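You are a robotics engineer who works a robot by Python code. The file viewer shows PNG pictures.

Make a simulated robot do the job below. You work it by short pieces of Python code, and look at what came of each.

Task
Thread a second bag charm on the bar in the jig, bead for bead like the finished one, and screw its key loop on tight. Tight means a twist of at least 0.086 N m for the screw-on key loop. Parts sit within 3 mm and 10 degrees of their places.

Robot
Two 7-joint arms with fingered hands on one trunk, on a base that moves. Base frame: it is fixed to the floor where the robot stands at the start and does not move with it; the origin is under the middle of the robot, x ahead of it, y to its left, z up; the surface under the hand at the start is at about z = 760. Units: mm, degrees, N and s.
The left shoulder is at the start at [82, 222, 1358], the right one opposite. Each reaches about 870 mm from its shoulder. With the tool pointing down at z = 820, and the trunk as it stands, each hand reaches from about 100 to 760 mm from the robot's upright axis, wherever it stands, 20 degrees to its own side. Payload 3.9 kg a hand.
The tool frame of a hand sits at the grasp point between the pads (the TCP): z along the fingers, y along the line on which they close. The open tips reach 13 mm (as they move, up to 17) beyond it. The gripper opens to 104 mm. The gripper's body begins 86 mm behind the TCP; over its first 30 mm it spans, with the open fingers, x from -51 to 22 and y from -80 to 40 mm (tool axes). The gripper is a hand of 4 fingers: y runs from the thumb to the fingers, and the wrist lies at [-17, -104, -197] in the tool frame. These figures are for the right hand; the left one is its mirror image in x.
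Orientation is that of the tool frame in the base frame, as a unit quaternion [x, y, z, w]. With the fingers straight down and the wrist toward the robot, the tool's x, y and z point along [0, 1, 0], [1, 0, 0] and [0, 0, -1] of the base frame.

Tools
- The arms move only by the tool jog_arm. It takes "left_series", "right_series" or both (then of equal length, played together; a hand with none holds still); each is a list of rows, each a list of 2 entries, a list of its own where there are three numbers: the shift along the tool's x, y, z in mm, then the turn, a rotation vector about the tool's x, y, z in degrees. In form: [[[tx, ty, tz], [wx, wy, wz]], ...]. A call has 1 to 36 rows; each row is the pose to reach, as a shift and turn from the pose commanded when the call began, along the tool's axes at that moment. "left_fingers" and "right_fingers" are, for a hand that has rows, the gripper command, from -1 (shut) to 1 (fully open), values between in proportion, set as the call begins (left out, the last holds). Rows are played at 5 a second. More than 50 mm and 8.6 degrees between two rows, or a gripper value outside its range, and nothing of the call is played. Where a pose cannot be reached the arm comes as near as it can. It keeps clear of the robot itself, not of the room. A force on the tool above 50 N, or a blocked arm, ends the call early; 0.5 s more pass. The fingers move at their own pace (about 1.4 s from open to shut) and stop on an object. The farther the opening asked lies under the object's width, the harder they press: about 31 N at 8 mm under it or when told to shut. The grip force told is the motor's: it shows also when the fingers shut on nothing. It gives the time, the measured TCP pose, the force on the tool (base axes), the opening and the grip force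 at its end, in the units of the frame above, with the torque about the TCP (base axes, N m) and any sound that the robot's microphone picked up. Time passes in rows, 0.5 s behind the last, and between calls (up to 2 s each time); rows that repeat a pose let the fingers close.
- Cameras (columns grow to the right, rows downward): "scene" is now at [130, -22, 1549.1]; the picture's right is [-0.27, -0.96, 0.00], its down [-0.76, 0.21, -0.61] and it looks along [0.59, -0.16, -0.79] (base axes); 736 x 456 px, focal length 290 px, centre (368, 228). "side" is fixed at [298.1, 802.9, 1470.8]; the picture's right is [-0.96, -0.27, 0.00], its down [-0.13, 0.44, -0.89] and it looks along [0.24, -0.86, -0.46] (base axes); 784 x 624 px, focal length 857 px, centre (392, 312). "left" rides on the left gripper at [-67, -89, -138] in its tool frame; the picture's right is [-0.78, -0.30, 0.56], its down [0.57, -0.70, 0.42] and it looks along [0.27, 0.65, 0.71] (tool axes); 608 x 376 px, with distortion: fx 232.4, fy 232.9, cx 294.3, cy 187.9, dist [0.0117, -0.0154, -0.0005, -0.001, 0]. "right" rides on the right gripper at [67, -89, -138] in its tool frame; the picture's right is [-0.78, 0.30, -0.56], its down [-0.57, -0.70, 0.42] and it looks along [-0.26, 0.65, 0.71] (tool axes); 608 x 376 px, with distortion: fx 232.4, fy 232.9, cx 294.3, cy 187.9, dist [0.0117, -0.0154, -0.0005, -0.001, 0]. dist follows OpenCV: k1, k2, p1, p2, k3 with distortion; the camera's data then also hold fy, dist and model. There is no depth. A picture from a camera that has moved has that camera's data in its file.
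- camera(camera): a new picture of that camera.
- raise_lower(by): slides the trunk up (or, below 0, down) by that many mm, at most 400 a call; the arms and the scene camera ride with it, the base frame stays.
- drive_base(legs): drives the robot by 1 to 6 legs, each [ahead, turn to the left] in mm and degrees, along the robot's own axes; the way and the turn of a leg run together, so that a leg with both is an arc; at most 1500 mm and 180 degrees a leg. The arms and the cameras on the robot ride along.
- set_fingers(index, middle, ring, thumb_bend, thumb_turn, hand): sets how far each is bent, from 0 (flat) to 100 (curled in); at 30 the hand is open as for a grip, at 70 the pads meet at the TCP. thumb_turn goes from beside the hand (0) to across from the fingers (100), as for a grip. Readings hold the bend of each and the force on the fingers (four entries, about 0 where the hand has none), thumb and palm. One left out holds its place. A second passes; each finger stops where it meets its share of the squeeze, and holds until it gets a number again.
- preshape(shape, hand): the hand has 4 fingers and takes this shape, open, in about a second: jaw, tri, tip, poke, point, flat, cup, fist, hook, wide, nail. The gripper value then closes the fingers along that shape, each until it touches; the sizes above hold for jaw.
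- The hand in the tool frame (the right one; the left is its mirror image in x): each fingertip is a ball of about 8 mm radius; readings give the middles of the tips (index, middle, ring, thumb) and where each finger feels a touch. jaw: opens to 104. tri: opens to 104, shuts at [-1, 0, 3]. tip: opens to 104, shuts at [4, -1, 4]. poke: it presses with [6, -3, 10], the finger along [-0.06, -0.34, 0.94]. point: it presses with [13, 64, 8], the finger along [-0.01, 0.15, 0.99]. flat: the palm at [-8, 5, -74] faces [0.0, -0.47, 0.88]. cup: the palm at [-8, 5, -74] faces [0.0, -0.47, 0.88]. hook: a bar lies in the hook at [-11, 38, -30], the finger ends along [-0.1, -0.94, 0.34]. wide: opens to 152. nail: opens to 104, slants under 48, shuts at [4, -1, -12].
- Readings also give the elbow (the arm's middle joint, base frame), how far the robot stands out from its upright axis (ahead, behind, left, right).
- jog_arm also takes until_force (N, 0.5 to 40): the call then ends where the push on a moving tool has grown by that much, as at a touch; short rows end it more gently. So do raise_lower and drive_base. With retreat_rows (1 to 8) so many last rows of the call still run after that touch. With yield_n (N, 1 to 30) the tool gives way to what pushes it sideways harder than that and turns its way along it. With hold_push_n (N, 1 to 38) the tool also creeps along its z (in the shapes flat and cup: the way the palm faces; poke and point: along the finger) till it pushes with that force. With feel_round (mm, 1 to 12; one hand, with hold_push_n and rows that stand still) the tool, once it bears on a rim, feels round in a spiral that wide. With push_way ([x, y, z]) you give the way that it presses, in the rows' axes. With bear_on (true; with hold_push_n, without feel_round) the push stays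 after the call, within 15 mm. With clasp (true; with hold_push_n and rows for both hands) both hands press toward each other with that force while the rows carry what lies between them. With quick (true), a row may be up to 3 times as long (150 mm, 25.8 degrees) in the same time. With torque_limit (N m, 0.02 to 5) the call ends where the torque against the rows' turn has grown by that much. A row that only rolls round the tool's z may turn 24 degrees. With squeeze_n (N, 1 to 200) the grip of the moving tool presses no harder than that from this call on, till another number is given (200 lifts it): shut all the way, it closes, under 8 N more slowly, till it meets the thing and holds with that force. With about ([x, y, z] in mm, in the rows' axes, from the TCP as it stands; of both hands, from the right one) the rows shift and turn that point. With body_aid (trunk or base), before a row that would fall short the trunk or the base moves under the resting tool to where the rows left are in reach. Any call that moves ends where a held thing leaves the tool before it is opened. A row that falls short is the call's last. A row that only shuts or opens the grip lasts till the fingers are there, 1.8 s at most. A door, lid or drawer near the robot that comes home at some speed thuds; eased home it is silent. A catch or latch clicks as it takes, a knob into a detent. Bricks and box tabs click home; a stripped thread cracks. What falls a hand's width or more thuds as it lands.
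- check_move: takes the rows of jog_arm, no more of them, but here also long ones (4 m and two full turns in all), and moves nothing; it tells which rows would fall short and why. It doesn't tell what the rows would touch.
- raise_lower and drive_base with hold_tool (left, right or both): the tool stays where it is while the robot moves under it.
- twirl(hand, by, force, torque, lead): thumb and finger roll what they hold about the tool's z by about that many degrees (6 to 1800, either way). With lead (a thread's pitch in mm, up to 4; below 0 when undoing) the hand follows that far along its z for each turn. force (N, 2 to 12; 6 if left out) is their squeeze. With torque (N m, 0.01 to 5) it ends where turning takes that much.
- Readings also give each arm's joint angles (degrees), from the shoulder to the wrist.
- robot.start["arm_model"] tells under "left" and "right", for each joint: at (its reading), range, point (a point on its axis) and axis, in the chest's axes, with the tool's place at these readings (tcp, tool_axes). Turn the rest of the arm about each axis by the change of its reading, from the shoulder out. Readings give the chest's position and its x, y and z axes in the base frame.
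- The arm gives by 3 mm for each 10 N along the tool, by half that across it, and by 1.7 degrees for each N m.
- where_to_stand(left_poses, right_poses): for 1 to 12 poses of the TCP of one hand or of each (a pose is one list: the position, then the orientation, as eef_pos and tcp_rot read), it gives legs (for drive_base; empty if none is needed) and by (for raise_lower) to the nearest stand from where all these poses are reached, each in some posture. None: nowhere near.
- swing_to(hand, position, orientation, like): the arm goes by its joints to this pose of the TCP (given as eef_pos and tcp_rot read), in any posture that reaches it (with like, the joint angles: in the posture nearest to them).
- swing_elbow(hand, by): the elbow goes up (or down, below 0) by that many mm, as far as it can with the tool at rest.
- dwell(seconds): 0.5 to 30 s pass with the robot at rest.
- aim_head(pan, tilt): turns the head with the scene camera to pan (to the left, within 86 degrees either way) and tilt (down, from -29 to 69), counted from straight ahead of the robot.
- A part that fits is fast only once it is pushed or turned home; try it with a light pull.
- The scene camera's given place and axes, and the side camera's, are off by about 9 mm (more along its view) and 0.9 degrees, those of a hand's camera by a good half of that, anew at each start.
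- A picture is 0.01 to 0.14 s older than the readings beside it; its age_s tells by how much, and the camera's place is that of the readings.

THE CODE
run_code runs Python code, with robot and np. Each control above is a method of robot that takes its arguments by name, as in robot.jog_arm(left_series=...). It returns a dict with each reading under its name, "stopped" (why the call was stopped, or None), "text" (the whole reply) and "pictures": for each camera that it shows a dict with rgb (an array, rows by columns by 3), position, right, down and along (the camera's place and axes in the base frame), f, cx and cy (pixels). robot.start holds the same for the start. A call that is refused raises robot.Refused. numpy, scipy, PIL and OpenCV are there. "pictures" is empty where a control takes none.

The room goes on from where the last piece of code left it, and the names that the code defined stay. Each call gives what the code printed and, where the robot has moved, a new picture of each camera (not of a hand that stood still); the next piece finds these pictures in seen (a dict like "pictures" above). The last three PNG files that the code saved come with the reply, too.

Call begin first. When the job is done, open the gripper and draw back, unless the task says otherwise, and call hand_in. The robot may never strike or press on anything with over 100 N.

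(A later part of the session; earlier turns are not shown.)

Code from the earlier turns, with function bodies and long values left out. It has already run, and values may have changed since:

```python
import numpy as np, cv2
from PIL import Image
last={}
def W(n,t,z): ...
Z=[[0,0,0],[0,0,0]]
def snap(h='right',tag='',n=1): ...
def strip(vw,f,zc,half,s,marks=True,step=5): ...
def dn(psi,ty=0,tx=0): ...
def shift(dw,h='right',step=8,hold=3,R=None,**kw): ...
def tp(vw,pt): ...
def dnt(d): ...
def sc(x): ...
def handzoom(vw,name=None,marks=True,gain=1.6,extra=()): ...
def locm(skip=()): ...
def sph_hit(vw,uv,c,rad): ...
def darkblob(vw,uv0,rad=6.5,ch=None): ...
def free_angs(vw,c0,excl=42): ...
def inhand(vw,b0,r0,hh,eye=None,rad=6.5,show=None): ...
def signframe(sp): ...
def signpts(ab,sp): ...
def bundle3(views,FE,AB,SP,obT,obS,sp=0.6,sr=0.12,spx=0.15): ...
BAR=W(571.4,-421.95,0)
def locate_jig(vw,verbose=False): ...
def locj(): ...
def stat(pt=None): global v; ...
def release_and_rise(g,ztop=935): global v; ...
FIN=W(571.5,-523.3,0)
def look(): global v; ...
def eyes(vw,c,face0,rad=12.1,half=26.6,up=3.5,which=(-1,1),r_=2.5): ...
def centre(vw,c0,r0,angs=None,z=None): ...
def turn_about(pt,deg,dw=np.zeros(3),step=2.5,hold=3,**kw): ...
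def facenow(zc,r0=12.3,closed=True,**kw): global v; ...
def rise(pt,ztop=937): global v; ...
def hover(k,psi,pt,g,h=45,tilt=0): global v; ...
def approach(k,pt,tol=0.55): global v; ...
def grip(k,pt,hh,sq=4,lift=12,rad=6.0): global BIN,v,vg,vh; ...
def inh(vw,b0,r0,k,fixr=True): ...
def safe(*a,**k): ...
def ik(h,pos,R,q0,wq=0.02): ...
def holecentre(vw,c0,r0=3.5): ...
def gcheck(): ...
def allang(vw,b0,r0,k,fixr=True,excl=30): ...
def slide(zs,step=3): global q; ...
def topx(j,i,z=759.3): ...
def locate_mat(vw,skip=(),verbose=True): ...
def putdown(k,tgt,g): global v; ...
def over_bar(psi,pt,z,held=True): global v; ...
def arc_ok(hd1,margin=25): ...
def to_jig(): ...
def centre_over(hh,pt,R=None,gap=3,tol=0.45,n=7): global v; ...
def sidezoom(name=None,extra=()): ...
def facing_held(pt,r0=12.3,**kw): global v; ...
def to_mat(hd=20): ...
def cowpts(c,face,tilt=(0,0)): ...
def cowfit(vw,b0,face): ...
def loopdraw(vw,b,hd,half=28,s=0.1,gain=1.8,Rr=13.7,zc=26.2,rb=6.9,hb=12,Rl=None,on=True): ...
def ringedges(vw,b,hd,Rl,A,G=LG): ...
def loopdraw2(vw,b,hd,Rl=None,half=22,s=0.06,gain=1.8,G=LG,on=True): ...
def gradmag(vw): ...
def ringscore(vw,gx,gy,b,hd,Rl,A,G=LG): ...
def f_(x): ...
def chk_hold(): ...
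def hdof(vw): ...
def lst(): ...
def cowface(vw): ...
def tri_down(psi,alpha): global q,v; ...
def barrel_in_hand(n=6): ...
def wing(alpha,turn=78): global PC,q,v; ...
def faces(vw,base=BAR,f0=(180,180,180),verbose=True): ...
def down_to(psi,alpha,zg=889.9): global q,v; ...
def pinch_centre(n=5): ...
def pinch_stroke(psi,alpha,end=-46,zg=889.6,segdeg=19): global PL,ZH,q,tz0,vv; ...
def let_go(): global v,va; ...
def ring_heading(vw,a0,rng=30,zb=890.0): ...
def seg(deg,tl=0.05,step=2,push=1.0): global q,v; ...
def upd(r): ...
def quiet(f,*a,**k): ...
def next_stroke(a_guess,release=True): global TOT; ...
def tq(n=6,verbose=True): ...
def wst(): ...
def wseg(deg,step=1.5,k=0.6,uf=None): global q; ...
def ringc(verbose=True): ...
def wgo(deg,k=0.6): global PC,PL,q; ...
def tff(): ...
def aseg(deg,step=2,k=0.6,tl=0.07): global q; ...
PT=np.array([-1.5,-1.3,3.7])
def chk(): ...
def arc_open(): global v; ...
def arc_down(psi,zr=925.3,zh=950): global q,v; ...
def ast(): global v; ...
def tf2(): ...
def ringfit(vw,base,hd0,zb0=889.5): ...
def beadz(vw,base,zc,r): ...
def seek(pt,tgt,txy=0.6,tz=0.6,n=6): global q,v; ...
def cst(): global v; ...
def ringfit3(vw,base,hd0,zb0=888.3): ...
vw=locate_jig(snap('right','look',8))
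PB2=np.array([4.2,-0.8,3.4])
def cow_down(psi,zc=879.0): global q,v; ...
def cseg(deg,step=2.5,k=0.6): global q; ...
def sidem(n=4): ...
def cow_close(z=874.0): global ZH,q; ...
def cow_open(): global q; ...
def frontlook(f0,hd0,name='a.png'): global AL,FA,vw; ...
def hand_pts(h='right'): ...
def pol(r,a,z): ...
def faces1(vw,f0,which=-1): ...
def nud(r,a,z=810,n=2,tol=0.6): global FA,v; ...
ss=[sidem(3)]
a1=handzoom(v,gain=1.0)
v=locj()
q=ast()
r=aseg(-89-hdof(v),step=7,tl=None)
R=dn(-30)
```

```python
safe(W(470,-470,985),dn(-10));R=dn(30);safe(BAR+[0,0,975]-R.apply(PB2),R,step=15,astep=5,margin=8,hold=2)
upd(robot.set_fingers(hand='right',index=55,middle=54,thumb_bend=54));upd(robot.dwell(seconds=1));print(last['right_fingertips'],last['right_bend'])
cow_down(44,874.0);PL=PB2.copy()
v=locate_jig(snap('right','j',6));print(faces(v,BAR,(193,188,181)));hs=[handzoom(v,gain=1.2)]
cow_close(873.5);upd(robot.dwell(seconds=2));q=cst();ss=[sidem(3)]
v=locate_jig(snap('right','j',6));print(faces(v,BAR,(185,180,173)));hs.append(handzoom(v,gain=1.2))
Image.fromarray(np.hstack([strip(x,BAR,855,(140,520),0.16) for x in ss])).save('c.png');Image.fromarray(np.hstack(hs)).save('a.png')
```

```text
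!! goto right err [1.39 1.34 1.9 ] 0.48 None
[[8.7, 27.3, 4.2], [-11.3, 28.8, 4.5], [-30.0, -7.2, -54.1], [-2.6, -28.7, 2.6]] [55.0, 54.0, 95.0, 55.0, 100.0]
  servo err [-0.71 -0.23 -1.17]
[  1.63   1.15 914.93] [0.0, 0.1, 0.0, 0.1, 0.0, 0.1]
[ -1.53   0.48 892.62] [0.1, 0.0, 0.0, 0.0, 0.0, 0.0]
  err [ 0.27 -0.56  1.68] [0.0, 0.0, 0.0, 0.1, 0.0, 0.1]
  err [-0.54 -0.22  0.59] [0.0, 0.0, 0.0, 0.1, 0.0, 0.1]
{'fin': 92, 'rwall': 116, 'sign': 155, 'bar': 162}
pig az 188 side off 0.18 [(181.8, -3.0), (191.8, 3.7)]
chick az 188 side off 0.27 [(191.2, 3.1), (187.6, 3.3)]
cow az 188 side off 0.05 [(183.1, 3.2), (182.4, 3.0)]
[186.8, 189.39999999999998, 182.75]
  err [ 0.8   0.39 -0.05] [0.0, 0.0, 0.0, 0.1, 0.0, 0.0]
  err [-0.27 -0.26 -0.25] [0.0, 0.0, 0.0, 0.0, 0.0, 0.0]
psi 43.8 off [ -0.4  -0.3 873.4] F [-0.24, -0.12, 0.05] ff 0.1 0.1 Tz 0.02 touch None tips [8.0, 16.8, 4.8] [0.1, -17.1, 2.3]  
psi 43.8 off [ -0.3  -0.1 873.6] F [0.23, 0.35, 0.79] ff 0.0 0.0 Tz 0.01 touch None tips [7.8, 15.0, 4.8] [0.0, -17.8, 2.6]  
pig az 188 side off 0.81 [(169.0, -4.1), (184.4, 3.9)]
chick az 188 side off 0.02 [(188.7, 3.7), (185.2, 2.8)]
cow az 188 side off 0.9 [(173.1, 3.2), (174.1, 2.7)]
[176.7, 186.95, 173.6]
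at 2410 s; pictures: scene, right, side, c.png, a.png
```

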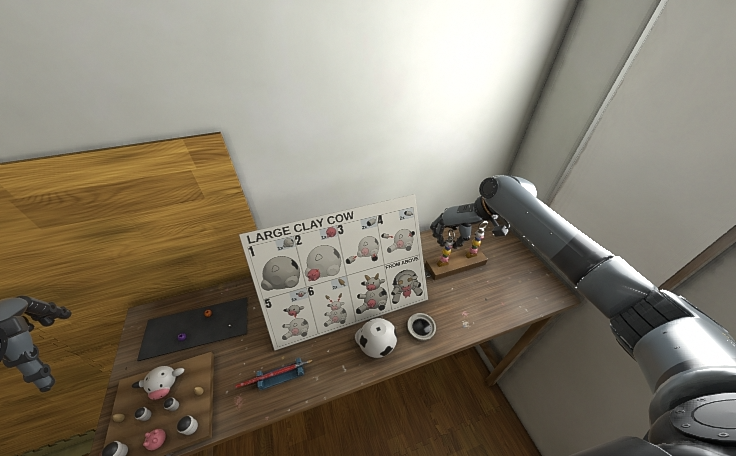

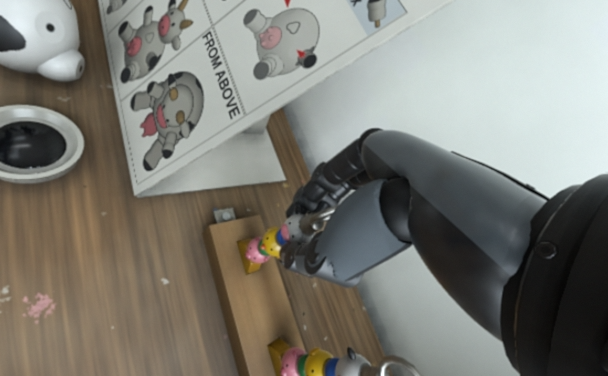

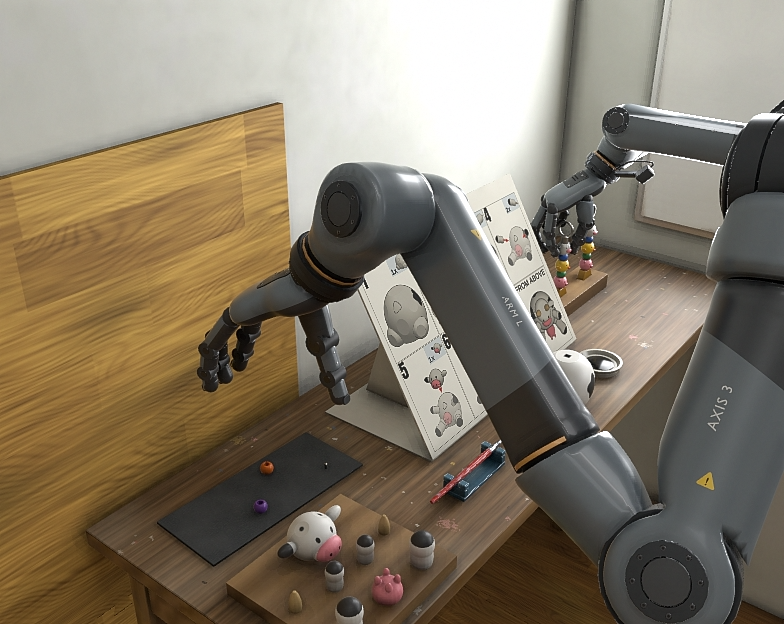

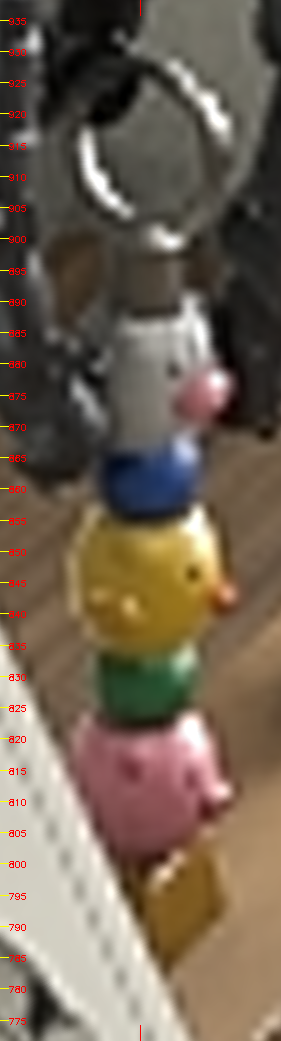

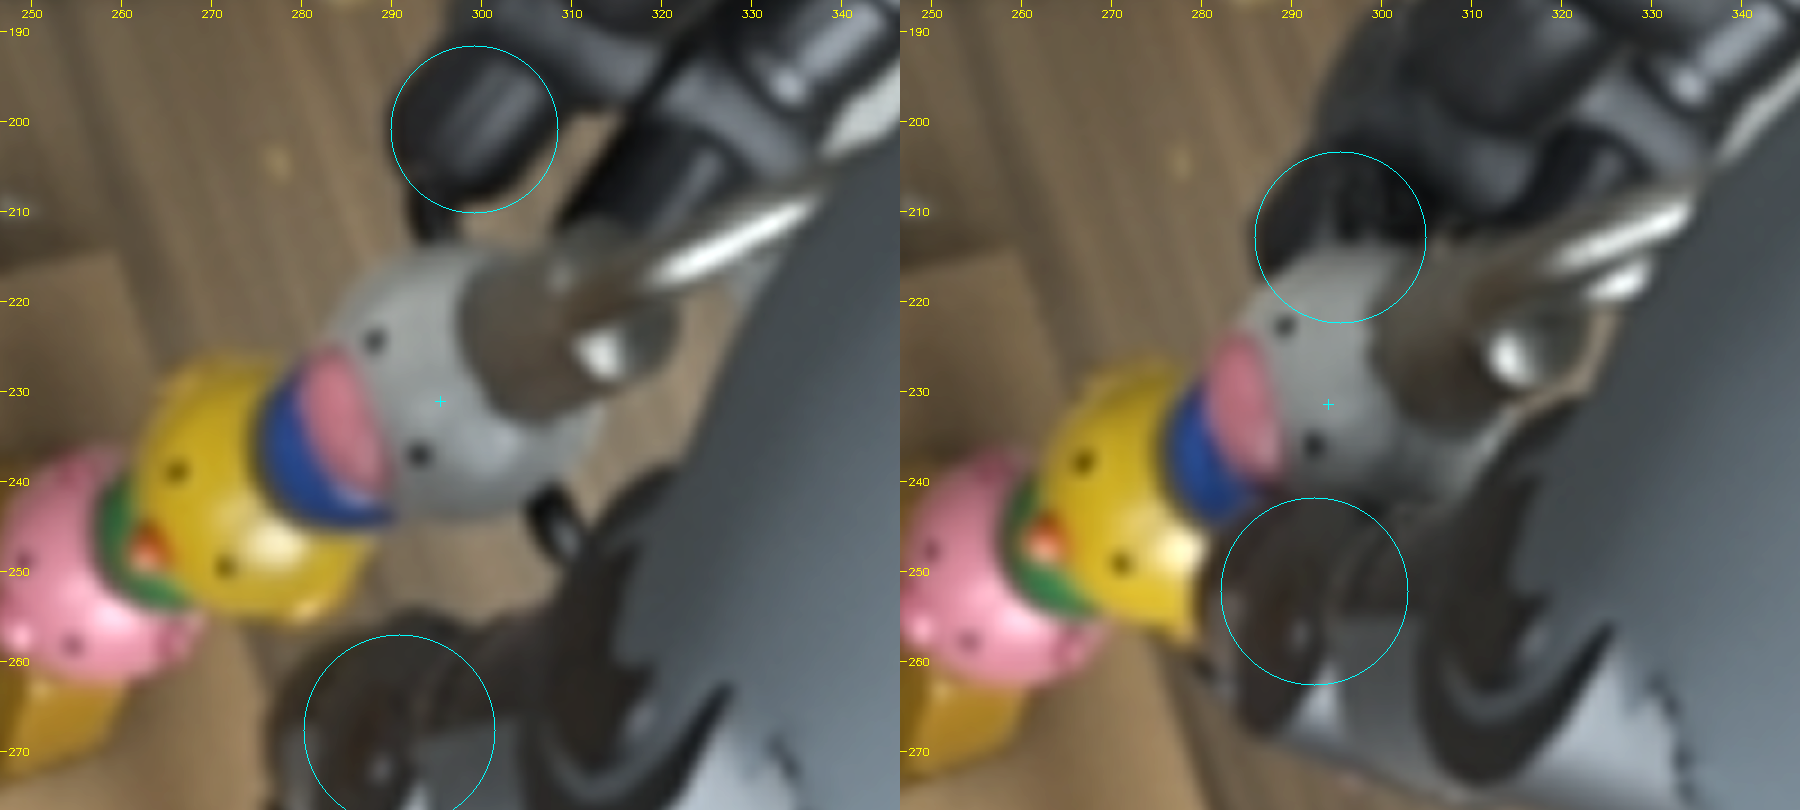

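```python
import inspect
q=cst()
cseg(-3)
cow_open()
r=shift(BAR+[0,0,905]-tp(v,PB2),step=4,until_force=2);v=locj();assert not r['stopped']
rise(PB2,968)
upd(robot.preshape(shape='tri',hand='right'))
upd(robot.jog_arm(right_series=[Z]*8,right_fingers=-0.6,squeeze_n=15))
PL=PT.copy()
R=dn(0);safe(BAR+[0,0,972]-R.apply(PT),R,step=8,astep=4,hold=3,margin=8)
frontlook((184,183,172),3)
```

```text
psi 43.8 off [ -0.3  -0.  873.6] F [0.23, 0.35, 0.79] ff 0.0 0.0 Tz 0.01 touch None tips [7.8, 15.0, 4.8] [0.0, -17.8, 2.6]  
psi 40.8 off [ -0.5  -0.5 873.9] F [-0.1, 0.37, 0.35] ff 0.0 0.0 Tz -0.01 touch None tips [7.8, 15.0, 4.8] [0.0, -17.8, 2.6]  
psi 40.8 off [ -0.2  -0.8 874.4] F [0.18, -0.01, -0.14] ff 0.0 0.0 Tz 0.01 touch None tips [8.5, 27.5, 3.1] [-1.3, -29.9, 3.5]  
risen [  2.17  -0.09 968.63]
!! goto right err [-2.09  2.07  1.2 ] 0.36 None
!! goto right err [ 1.83 -1.22  1.5 ] 0.42 None
pig az 176 side off 0.74 [(181.7, 4.3), (181.6, 4.6)]
chick az 176 side off 0.85 [(179.9, 3.8), (177.4, 3.9)]
cow az 176 side off 0.52 [(168.5, 3.5), (168.3, 3.6)]
faces [181.6 178.6 168.4] ring [  0.13 887.17  -4.26] [(0.66, 813.99), (1.09, 845.42), (0.56, 879.37)] elbow [-160.9, -429.7, 1095.9]
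at 2434 s; pictures: scene, right, side, a.png
```

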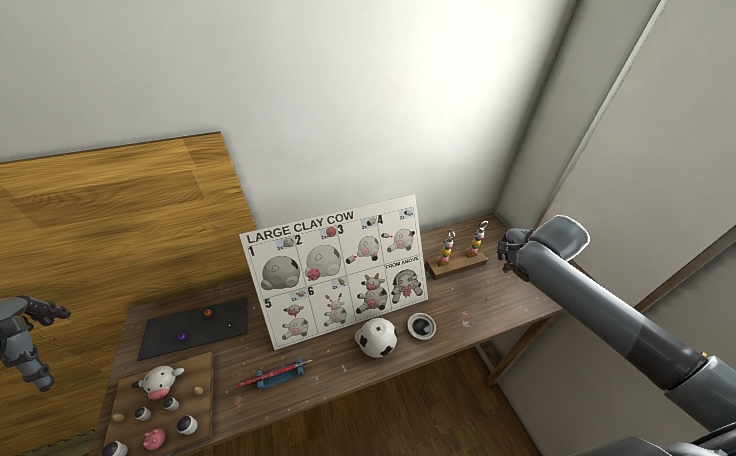

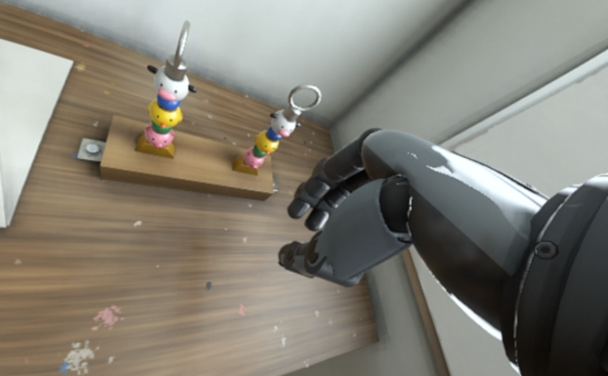

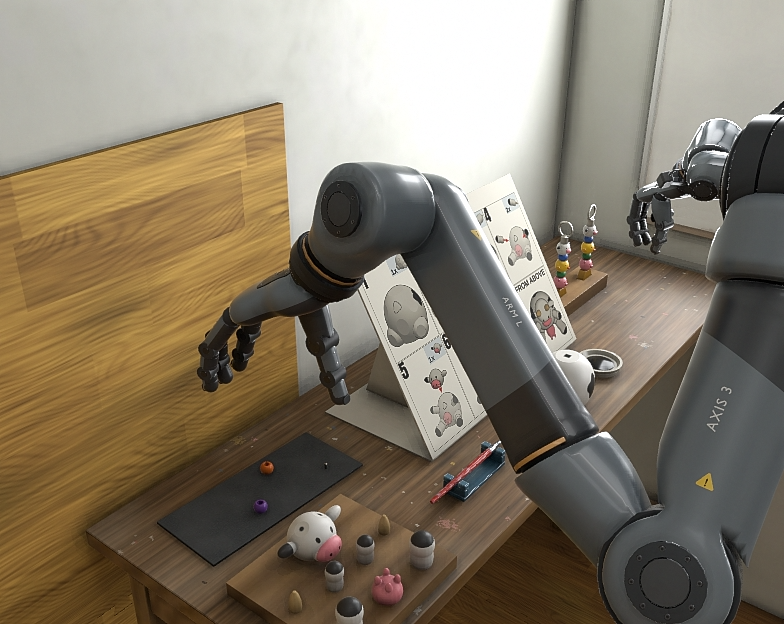

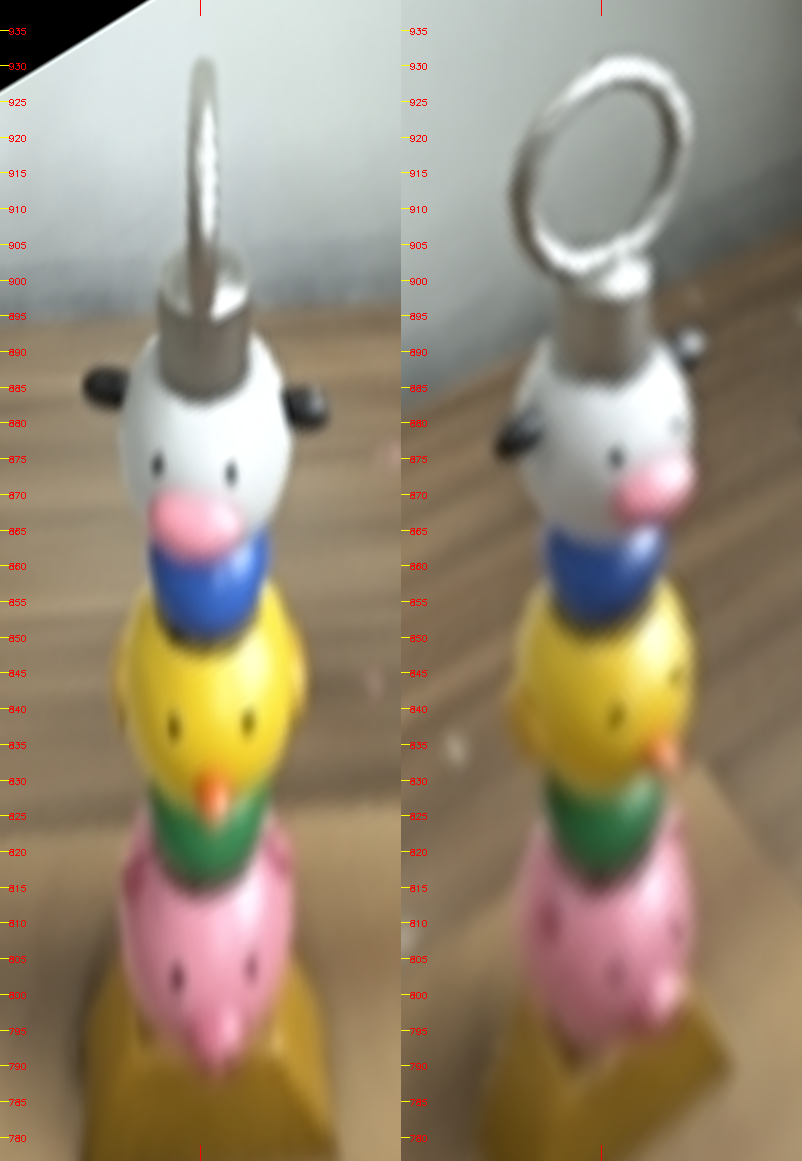

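```python
safe(W(470,-470,975),dn(-20),step=10,astep=4,hold=2)
for ps in (-40,-70):
    R=dn(ps);safe(BAR+[0,0,965]-R.apply(PT),R,step=8,astep=4,hold=2,margin=8)
arc_down(-89,zr=923.2)
print(dnt(q-BAR),last['right_elbow'],last['right_joint angles'])
```

```text
!! goto right err [1.52 1.43 2.2 ] 0.39 None
  servo err [-0.94 -0.07  0.63]
  err [ 0.64 -0.49  0.66] [0.0, 0.1, 0.0, 0.0, 0.0, 0.0]
  err [ 0.09 -0.2  -0.92] [0.1, 0.0, 0.0, 0.0, 0.0, 0.0]
  err [-0.91 -0.36  0.01] [0.1, 0.1, 0.0, 0.0, 0.1, 0.1]
  err [ 0.8   0.05 -0.17] [0.0, 0.0, 0.1, 0.0, 0.0, 0.1]
  err [-0.64 -1.13 -0.45] [0.0, 0.0, 0.0, 0.1, 0.0, 0.0]
  err [-0.05 -0.14  0.51] [0.1, 0.0, 0.0, 0.0, 0.0, 0.0]
[ -0.05  -0.14 923.71] [57.4, -425.9, 1071.6] [30.3, 32.7, -26.0, 82.2, 5.5, -106.6, 101.9]
at 2453 s; pictures: scene, right, side
```

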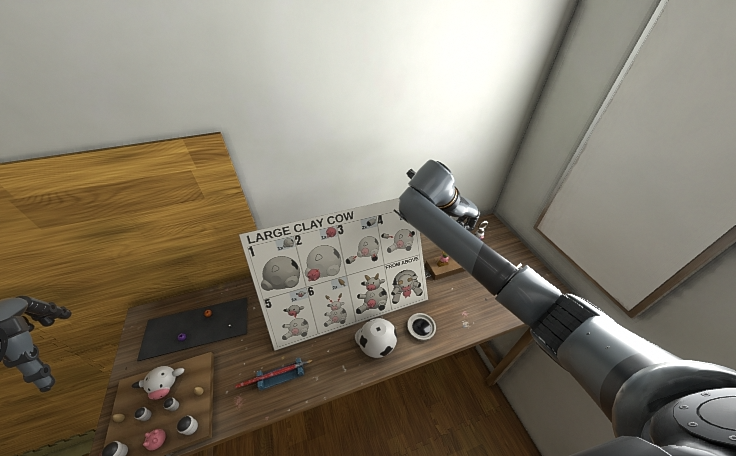

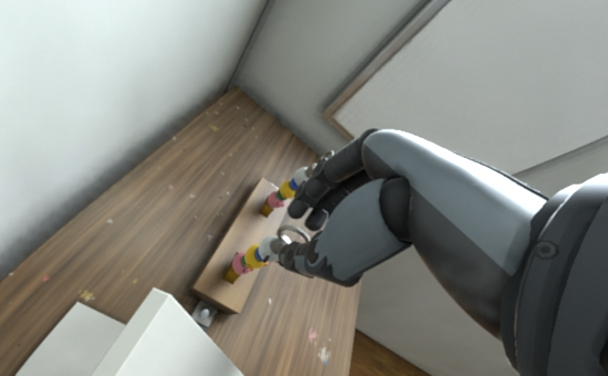

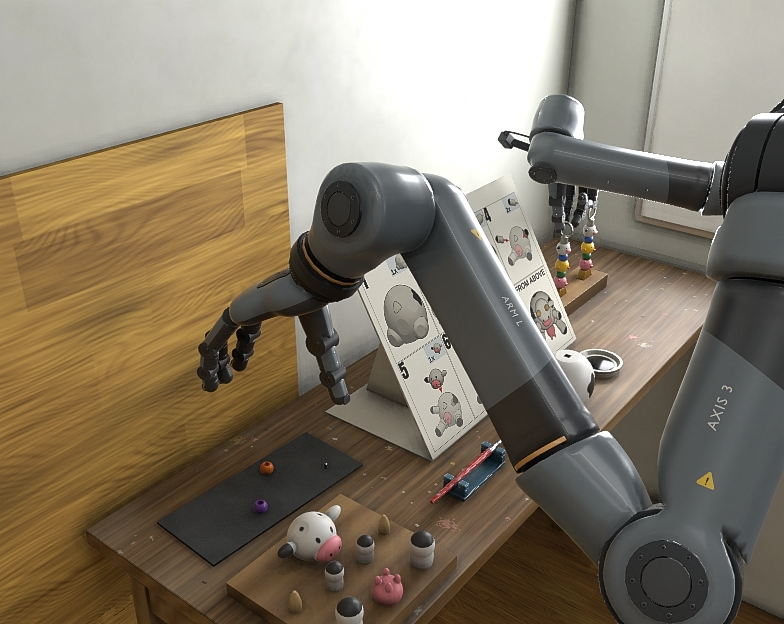

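```python
r=upd(robot.jog_arm(right_series=[Z]*10,right_fingers=-1,squeeze_n=15))
q=ast();ZH=q[2]
for i in range(4):
    r=aseg(10,step=1.5,tl=0.14)
    if r['stopped'] or np.abs(last['right_force']).max()>4: break
handzoom(v,'a.png');
```

```text
psi -88.6 off [  0.1  -0.2 923. ] F [-0.04, -0.23, 0.15] ff 8.7 6.2 14.6 Tff 0.0172 Tz 0.04  
psi -78.9 off [ -0.3  -0.3 922.7] F [0.02, -0.7, -0.02] ff 11.2 4.7 15.4 Tff -0.0384 Tz -0.05  
psi -68.9 off [ -0.2   0.4 923.8] F [-0.12, -0.65, 0.26] ff 12.0 3.4 14.7 Tff -0.0536 Tz -0.07  
psi -59.2 off [ -0.1   0.5 923.7] F [-0.24, -0.35, -0.33] ff 11.6 2.8 14.4 Tff -0.0532 Tz -0.09  
psi -49.2 off [  1.5  -0.7 923.3] F [-0.24, -0.46, -0.01] ff 11.2 3.1 14.2 Tff -0.0657 Tz -0.05
at 2465 s; pictures: scene, right, side, a.png
```

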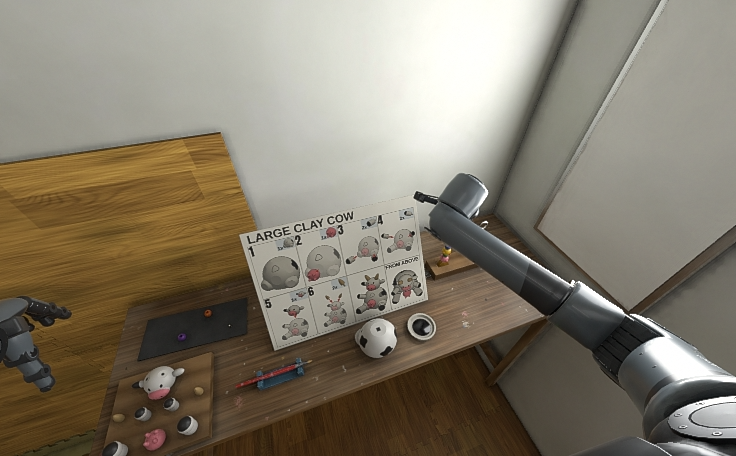

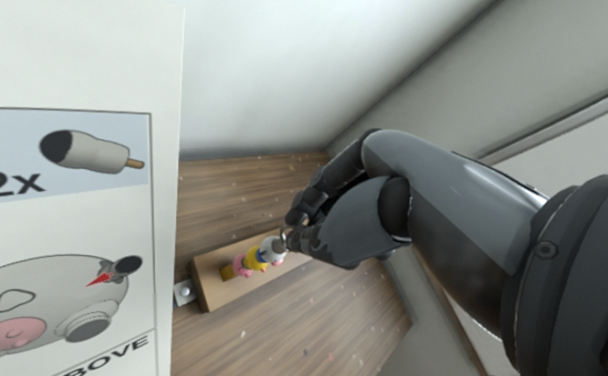

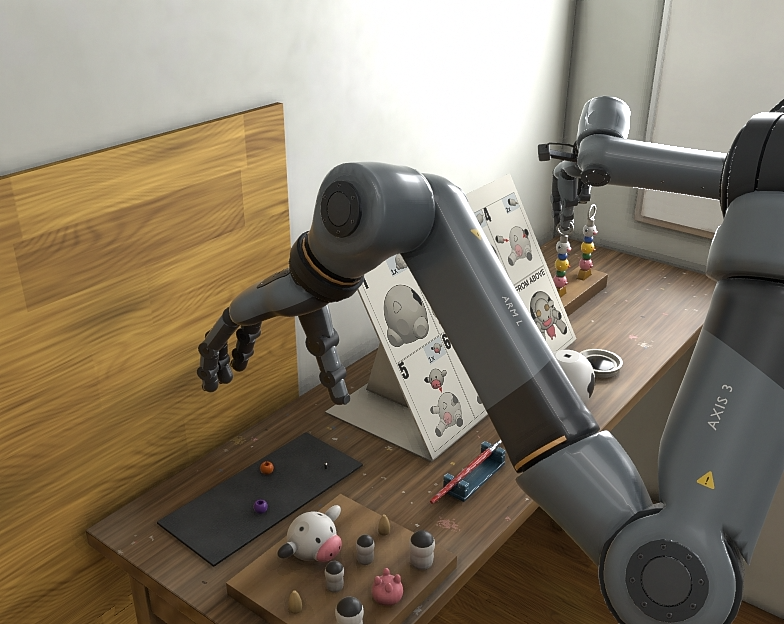

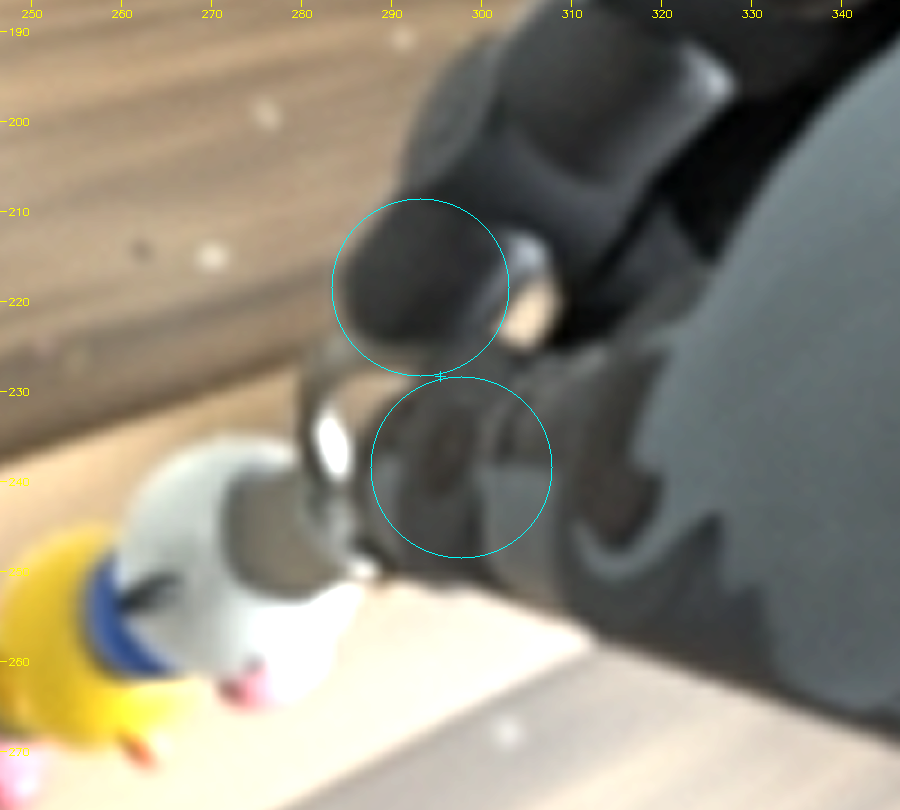

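```python
for i in range(4):
    r=aseg(10,step=1.5,tl=0.14)
    if r['stopped'] or np.abs(last['right_force']).max()>4: break
vv=locate_jig(snap('right','look',8))
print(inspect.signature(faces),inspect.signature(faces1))
try:
    print(faces(vv,BAR,(184,190,182)))
except Exception as e: print(e)
Image.fromarray(np.hstack([strip(vv,BAR,858,(200,580),0.14),strip(vv,FIN,858,(200,580),0.14)])).save('a.png')
```

```text
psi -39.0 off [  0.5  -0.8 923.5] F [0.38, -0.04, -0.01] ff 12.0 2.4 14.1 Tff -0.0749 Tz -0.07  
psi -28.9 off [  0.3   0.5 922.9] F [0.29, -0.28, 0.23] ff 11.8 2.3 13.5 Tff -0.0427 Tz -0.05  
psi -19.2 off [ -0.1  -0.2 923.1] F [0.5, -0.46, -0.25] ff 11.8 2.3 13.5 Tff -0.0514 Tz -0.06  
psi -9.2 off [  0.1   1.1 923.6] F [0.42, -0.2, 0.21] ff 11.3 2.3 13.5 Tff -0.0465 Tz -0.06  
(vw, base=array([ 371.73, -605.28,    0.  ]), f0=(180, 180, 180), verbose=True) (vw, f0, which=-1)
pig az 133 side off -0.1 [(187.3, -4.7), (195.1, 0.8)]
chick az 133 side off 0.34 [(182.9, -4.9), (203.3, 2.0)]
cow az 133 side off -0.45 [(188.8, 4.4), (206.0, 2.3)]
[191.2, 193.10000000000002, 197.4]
at 2473 s; pictures: scene, right, side, a.png
```

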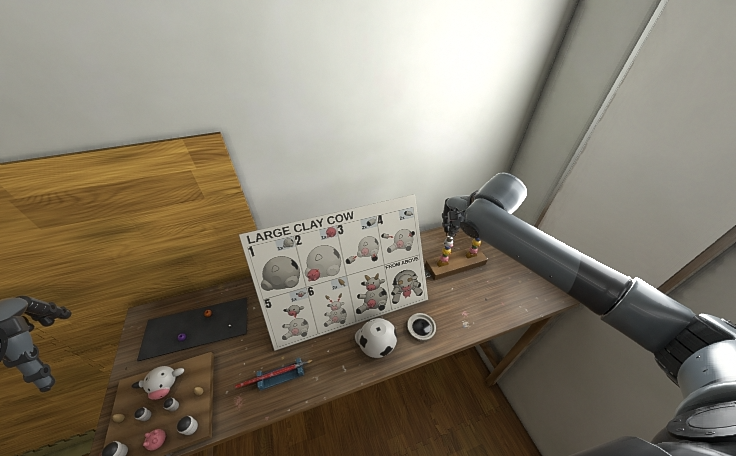

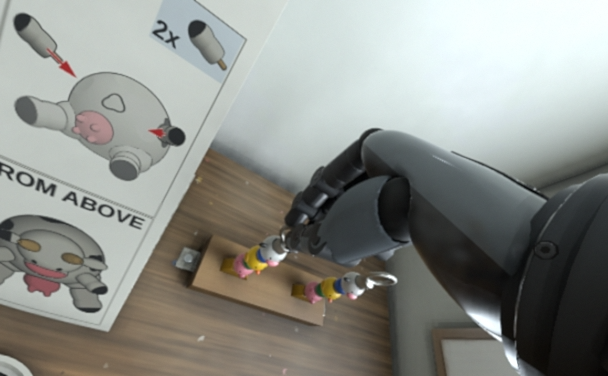

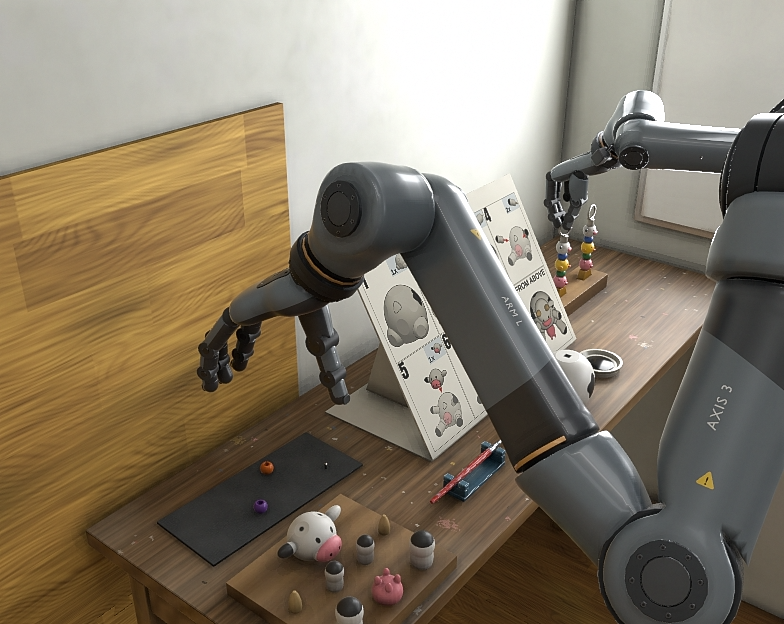

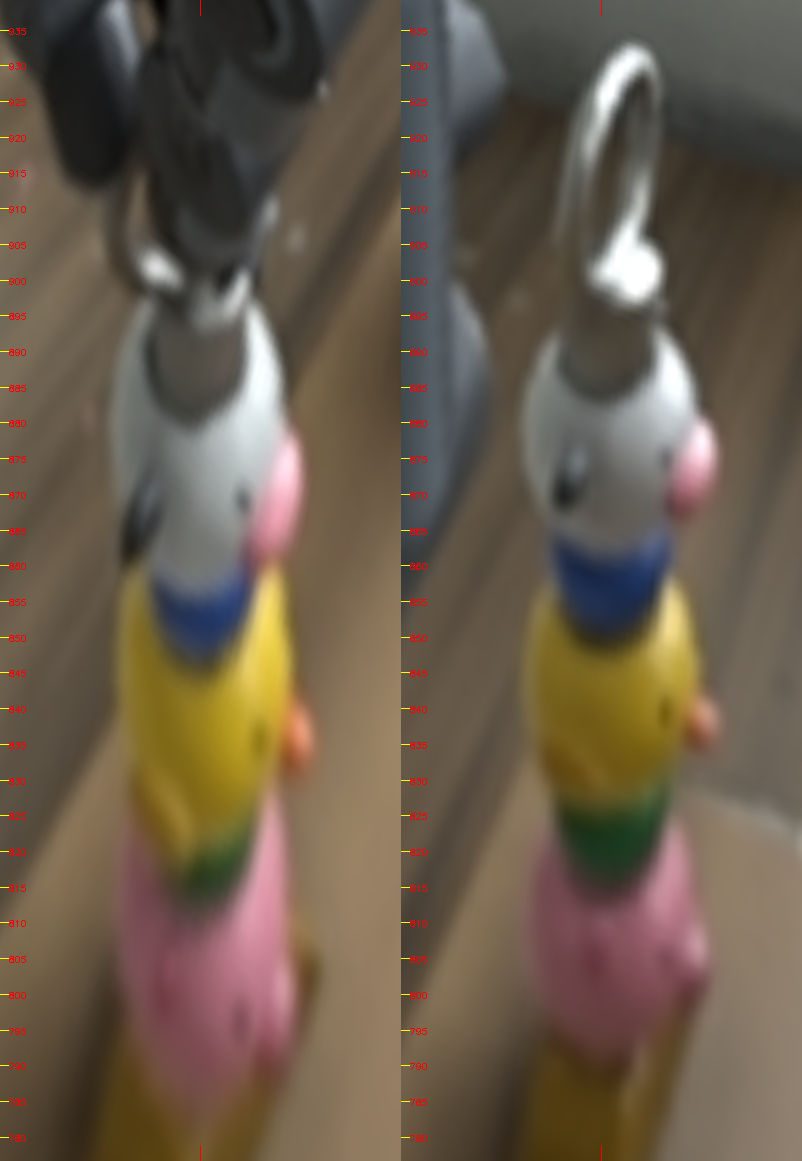

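```python
try: print(faces1(vv,(185,190,185)))
except Exception as e: print(e)
for d in (-20,-20,-20,-19):
    r=aseg(d,step=7,tl=0.16)
    if r['stopped'] or np.abs(last['right_force']).max()>4: break
tq(4)
aseg(4,step=2,tl=None)
arc_open();rise(PT,960)
for ps in (-60,-30):
    R=dn(ps);safe(BAR+[0,0,968]-R.apply(PT),R,step=8,astep=4,hold=2,margin=8)
frontlook((182,187,177),10)
```

```text
[  nan 197.  166.7]
psi -29.0 off [ -0.1  -0.  924.6] F [0.23, -0.29, -0.7] ff 8.9 5.6 14.5 Tff 0.0255 Tz -0.01  
psi -48.8 off [ -0.7  -0.8 922.3] F [0.1, -0.44, 0.65] ff 7.9 6.9 14.2 Tff 0.0484 Tz 0.04  
psi -68.7 off [ -0.6  -0.2 921.7] F [0.02, -0.97, 0.03] ff 7.7 7.1 14.5 Tff 0.0649 Tz 0.05  
psi -87.7 off [ -0.3   0.4 922.2] F [0.1, -0.69, 0.04] ff 6.5 7.3 14.2 Tff 0.074 Tz 0.11  
   Tz 0.0598 +- 0.009 Txy [-0.05  0.01] F [ 0.14 -0.46  0.06] ff [6.7, 7.0] 13.9 touch [[7.4, 0.7, 3.2], [-12.8, 3.4, 2.7], None, [1.8, -2.0, -0.9]]
psi -83.8 off [ -0.8   0.1 924.3] F [-0.25, -0.37, 0.07] ff 6.9 6.9 13.6 Tff 0.0462 Tz 0.06  
open [[8.0, 18.0, 3.4], [-11.3, 17.9, 4.3], [-0.1, -19.7, 2.5]] [0.0, 0.0, 0.0, 0.0, 0.0, 0.1]
risen [  1.44   0.92 960.45]
pig az 175 side off 0.3 [(183.1, 4.5), (183.1, 4.5)]
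chick az 175 side off 0.82 [(188.5, 3.6), (185.8, 3.8)]
cow az 175 side off 0.02 [(178.9, 3.4), (178.6, 3.5)]
faces [183.1 187.2 178.8] ring [ -0.84 883.63   2.22] [(0.3, 813.23), (0.77, 845.41), (0.01, 878.88)] elbow [-163.4, -432.9, 1102.5]
at 2495 s; pictures: scene, right, side, a.png
```

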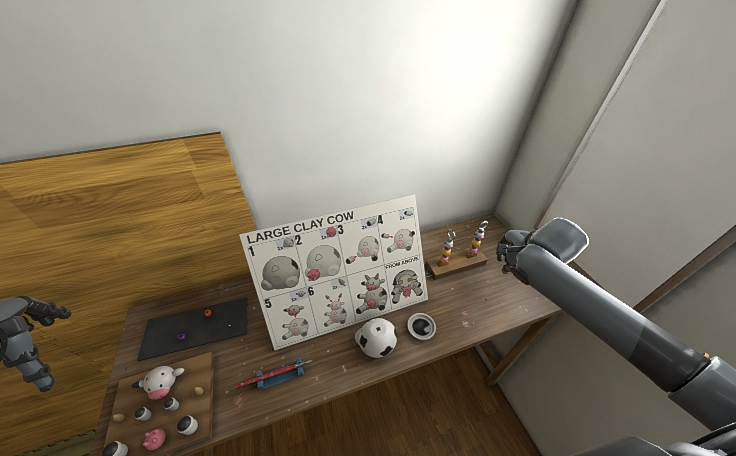

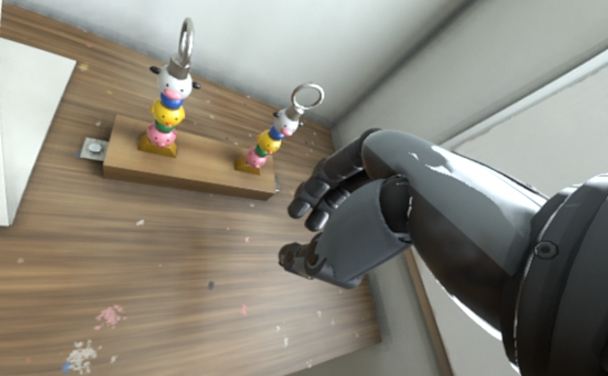

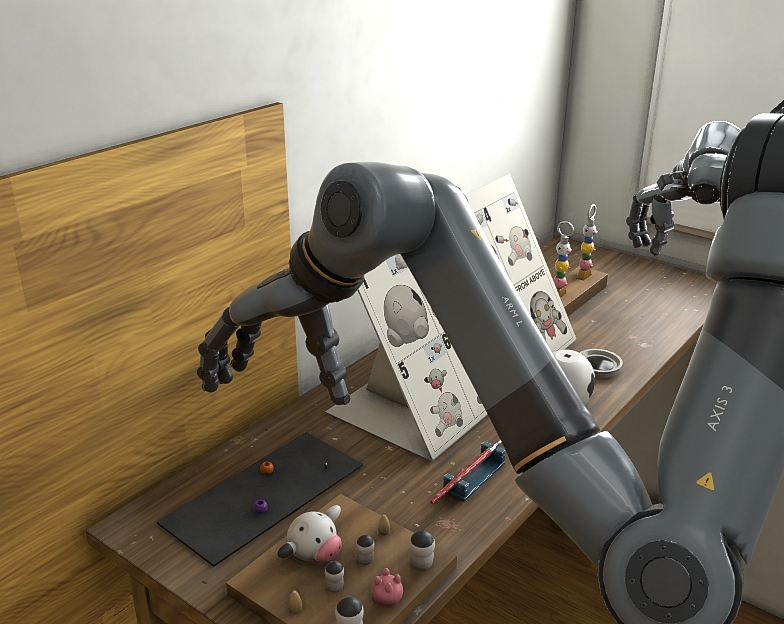

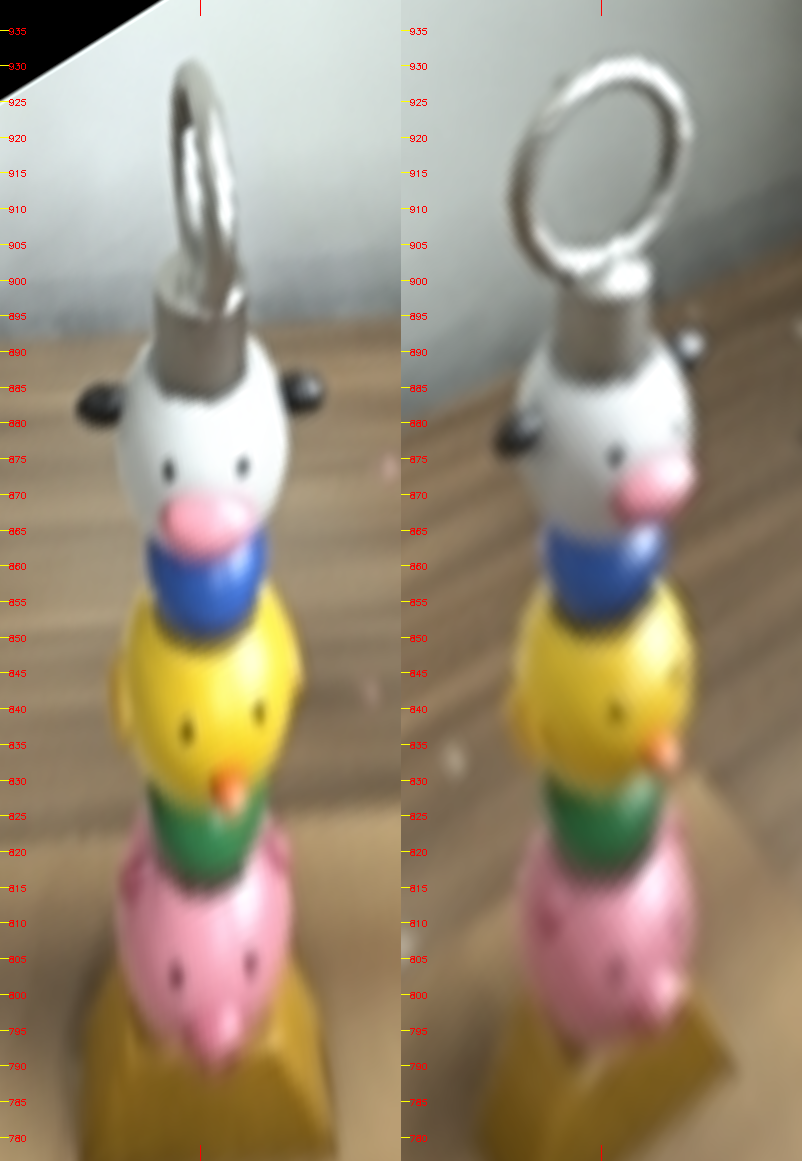

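```python
safe(W(470,-470,975),dn(-20),step=10,astep=4,hold=2)
for ps in (-40,-65):
    R=dn(ps);safe(BAR+[0,0,965]-R.apply(PT),R,step=8,astep=4,hold=2,margin=8)
arc_down(-81,zr=923.2)
r=upd(robot.jog_arm(right_series=[Z]*10,right_fingers=-1,squeeze_n=15))
q=ast();ZH=q[2]
ok=True
for i in range(6):
    r=aseg(10,step=1.5,tl=0.14)
    if r['stopped'] or np.abs(last['right_force']).max()>4: ok=False;break
if ok:
    for d in (-22,-22,-22):
        r=aseg(d,step=7.5,tl=0.16)
        if r['stopped'] or np.abs(last['right_force']).max()>4: ok=False;break
if ok:
    aseg(4,step=2,tl=None)
    arc_open();rise(PT,960)
    for ps in (-60,-30):
        R=dn(ps);safe(BAR+[0,0,968]-R.apply(PT),R,step=8,astep=4,hold=2,margin=8)
    frontlook((183,190,183),10)
```

```text
servo err [-0.07  0.99 -0.7 ]
  err [ 1.08 -0.75  0.61] [0.0, 0.0, 0.0, 0.0, 0.0, 0.1]
  err [0.43 0.64 0.46] [0.1, 0.1, 0.0, 0.0, 0.0, 0.0]
  err [ 0.46 -0.37  0.19] [0.0, 0.0, 0.0, 0.0, 0.1, 0.0]
psi -80.5 off [ -0.    0.1 922.9] F [0.07, -0.31, -0.01] ff 7.2 6.8 14.0 Tff 0.0495 Tz 0.02  
psi -70.7 off [ -0.9  -1.  922.6] F [0.15, -0.04, 0.15] ff 9.0 5.2 13.7 Tff 0.0065 Tz -0.02  
psi -61.0 off [  1.   -0.4 922.5] F [-0.05, -0.41, 0.27] ff 10.6 3.2 13.4 Tff -0.0567 Tz -0.03  
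psi -51.0 off [ -0.9   0.7 923.2] F [0.82, -0.49, 0.41] ff 10.7 2.7 13.2 Tff -0.0519 Tz -0.04  
psi -41.2 off [ -0.7  -0.4 922.9] F [0.48, -0.68, -0.04] ff 11.6 2.5 13.6 Tff -0.0739 Tz -0.06  
psi -31.2 off [  1.1   0.1 923.1] F [0.16, -0.11, -0.52] ff 10.8 2.6 13.4 Tff -0.0725 Tz -0.04  
psi -21.3 off [  0.4   1.4 923.4] F [0.72, -0.35, -0.02] ff 11.0 2.5 13.0 Tff -0.0402 Tz -0.04  
psi -42.8 off [  0.   -0.4 922.2] F [0.21, -0.54, 0.1] ff 7.8 5.4 12.6 Tff 0.0146 Tz 0.08  
psi -64.9 off [ -0.    0.5 922.9] F [0.04, -0.77, 0.21] ff 7.3 6.9 13.8 Tff 0.055 Tz 0.12  
psi -86.8 off [ -1.1  -0.1 923. ] F [0.34, -0.55, 0.01] ff 7.0 7.5 13.8 Tff 0.0732 Tz 0.08  
psi -83.1 off [ -0.8  -0.2 921.7] F [0.02, -0.4, 0.08] ff 7.4 6.3 13.4 Tff 0.0589 Tz 0.01  
open [[7.4, 17.5, 4.2], [-10.9, 18.1, 4.2], [0.3, -19.5, 3.0]] [0.0, 0.1, 0.0, 0.0, 0.0, 0.0]
risen [  1.34  -1.26 961.2 ]
!! goto right err [-1.99 -2.53 -1.9 ] 0.27 None
!! goto right err [-0.77  2.68 -0.2 ] 0.29 None
pig az 175 side off 0.48 [(183.2, 4.2), (182.2, 4.5)]
chick az 175 side off 0.85 [(196.2, 3.7), (192.9, 3.8)]
cow az 175 side off 0.09 [(186.4, 3.2), (185.6, 3.2)]
faces [182.7 194.6 186. ] ring [  0.05 887.87   7.98] [(0.37, 813.34), (0.86, 845.65), (0.12, 878.9)] elbow [-164.7, -432.2, 1100.8]
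at 2546 s; pictures: scene, side, a.png
```

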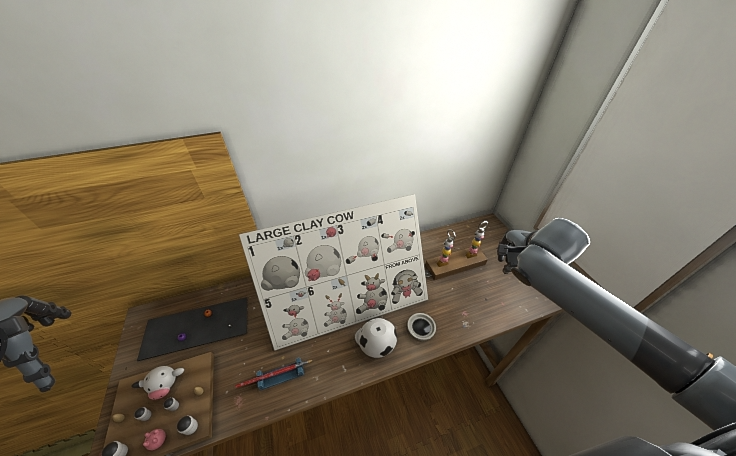

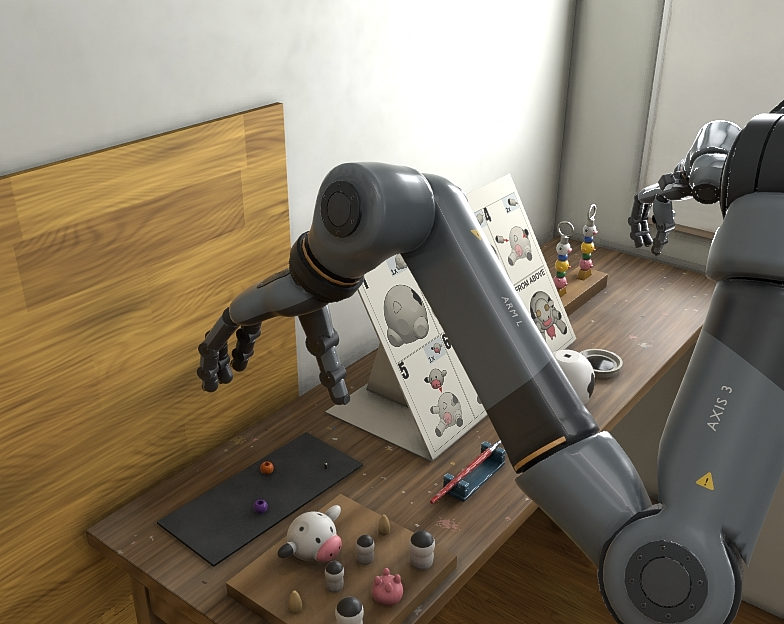

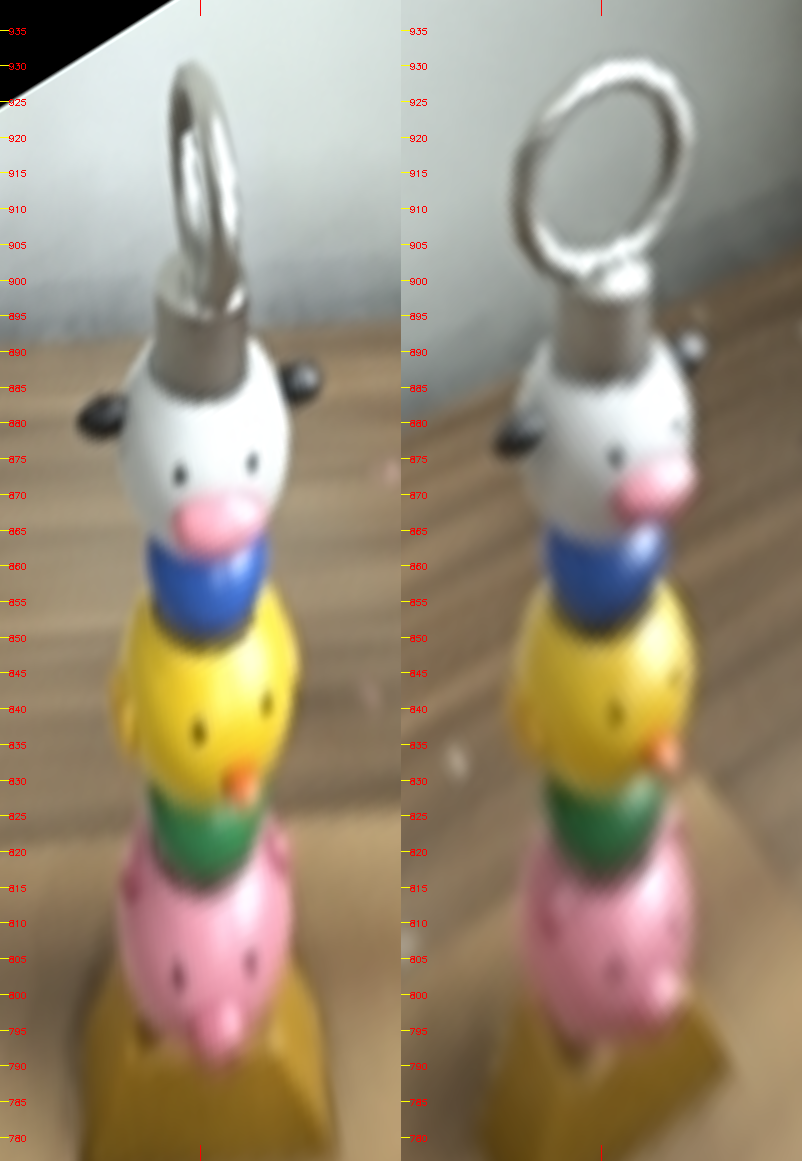

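```python
safe(W(470,-470,975),dn(-20),step=10,astep=4,hold=2)
for ps in (20,65):
    R=dn(ps);safe(BAR+[0,0,965]-R.apply(PT),R,step=8,astep=4,hold=2,margin=8)
arc_down(99,zr=923.2)
print(dnt(q-BAR),last['right_elbow'],last['right_joint angles'])
handzoom(v,'a.png');
```

```text
!! goto right err [ 0.59 -0.96  2.6 ] 0.48 None
  servo err [ 0.01 -0.47 -0.51]
  err [0.44 0.1  0.1 ] [0.1, 0.1, 0.1, 0.1, 0.0, 0.0]
[  0.44   0.1  923.3 ] [103.4, -476.0, 1176.9] [51.7, 44.5, -28.2, 43.9, 91.5, -99.9, -103.2]
at 2562 s; pictures: scene, right, side, a.png
```

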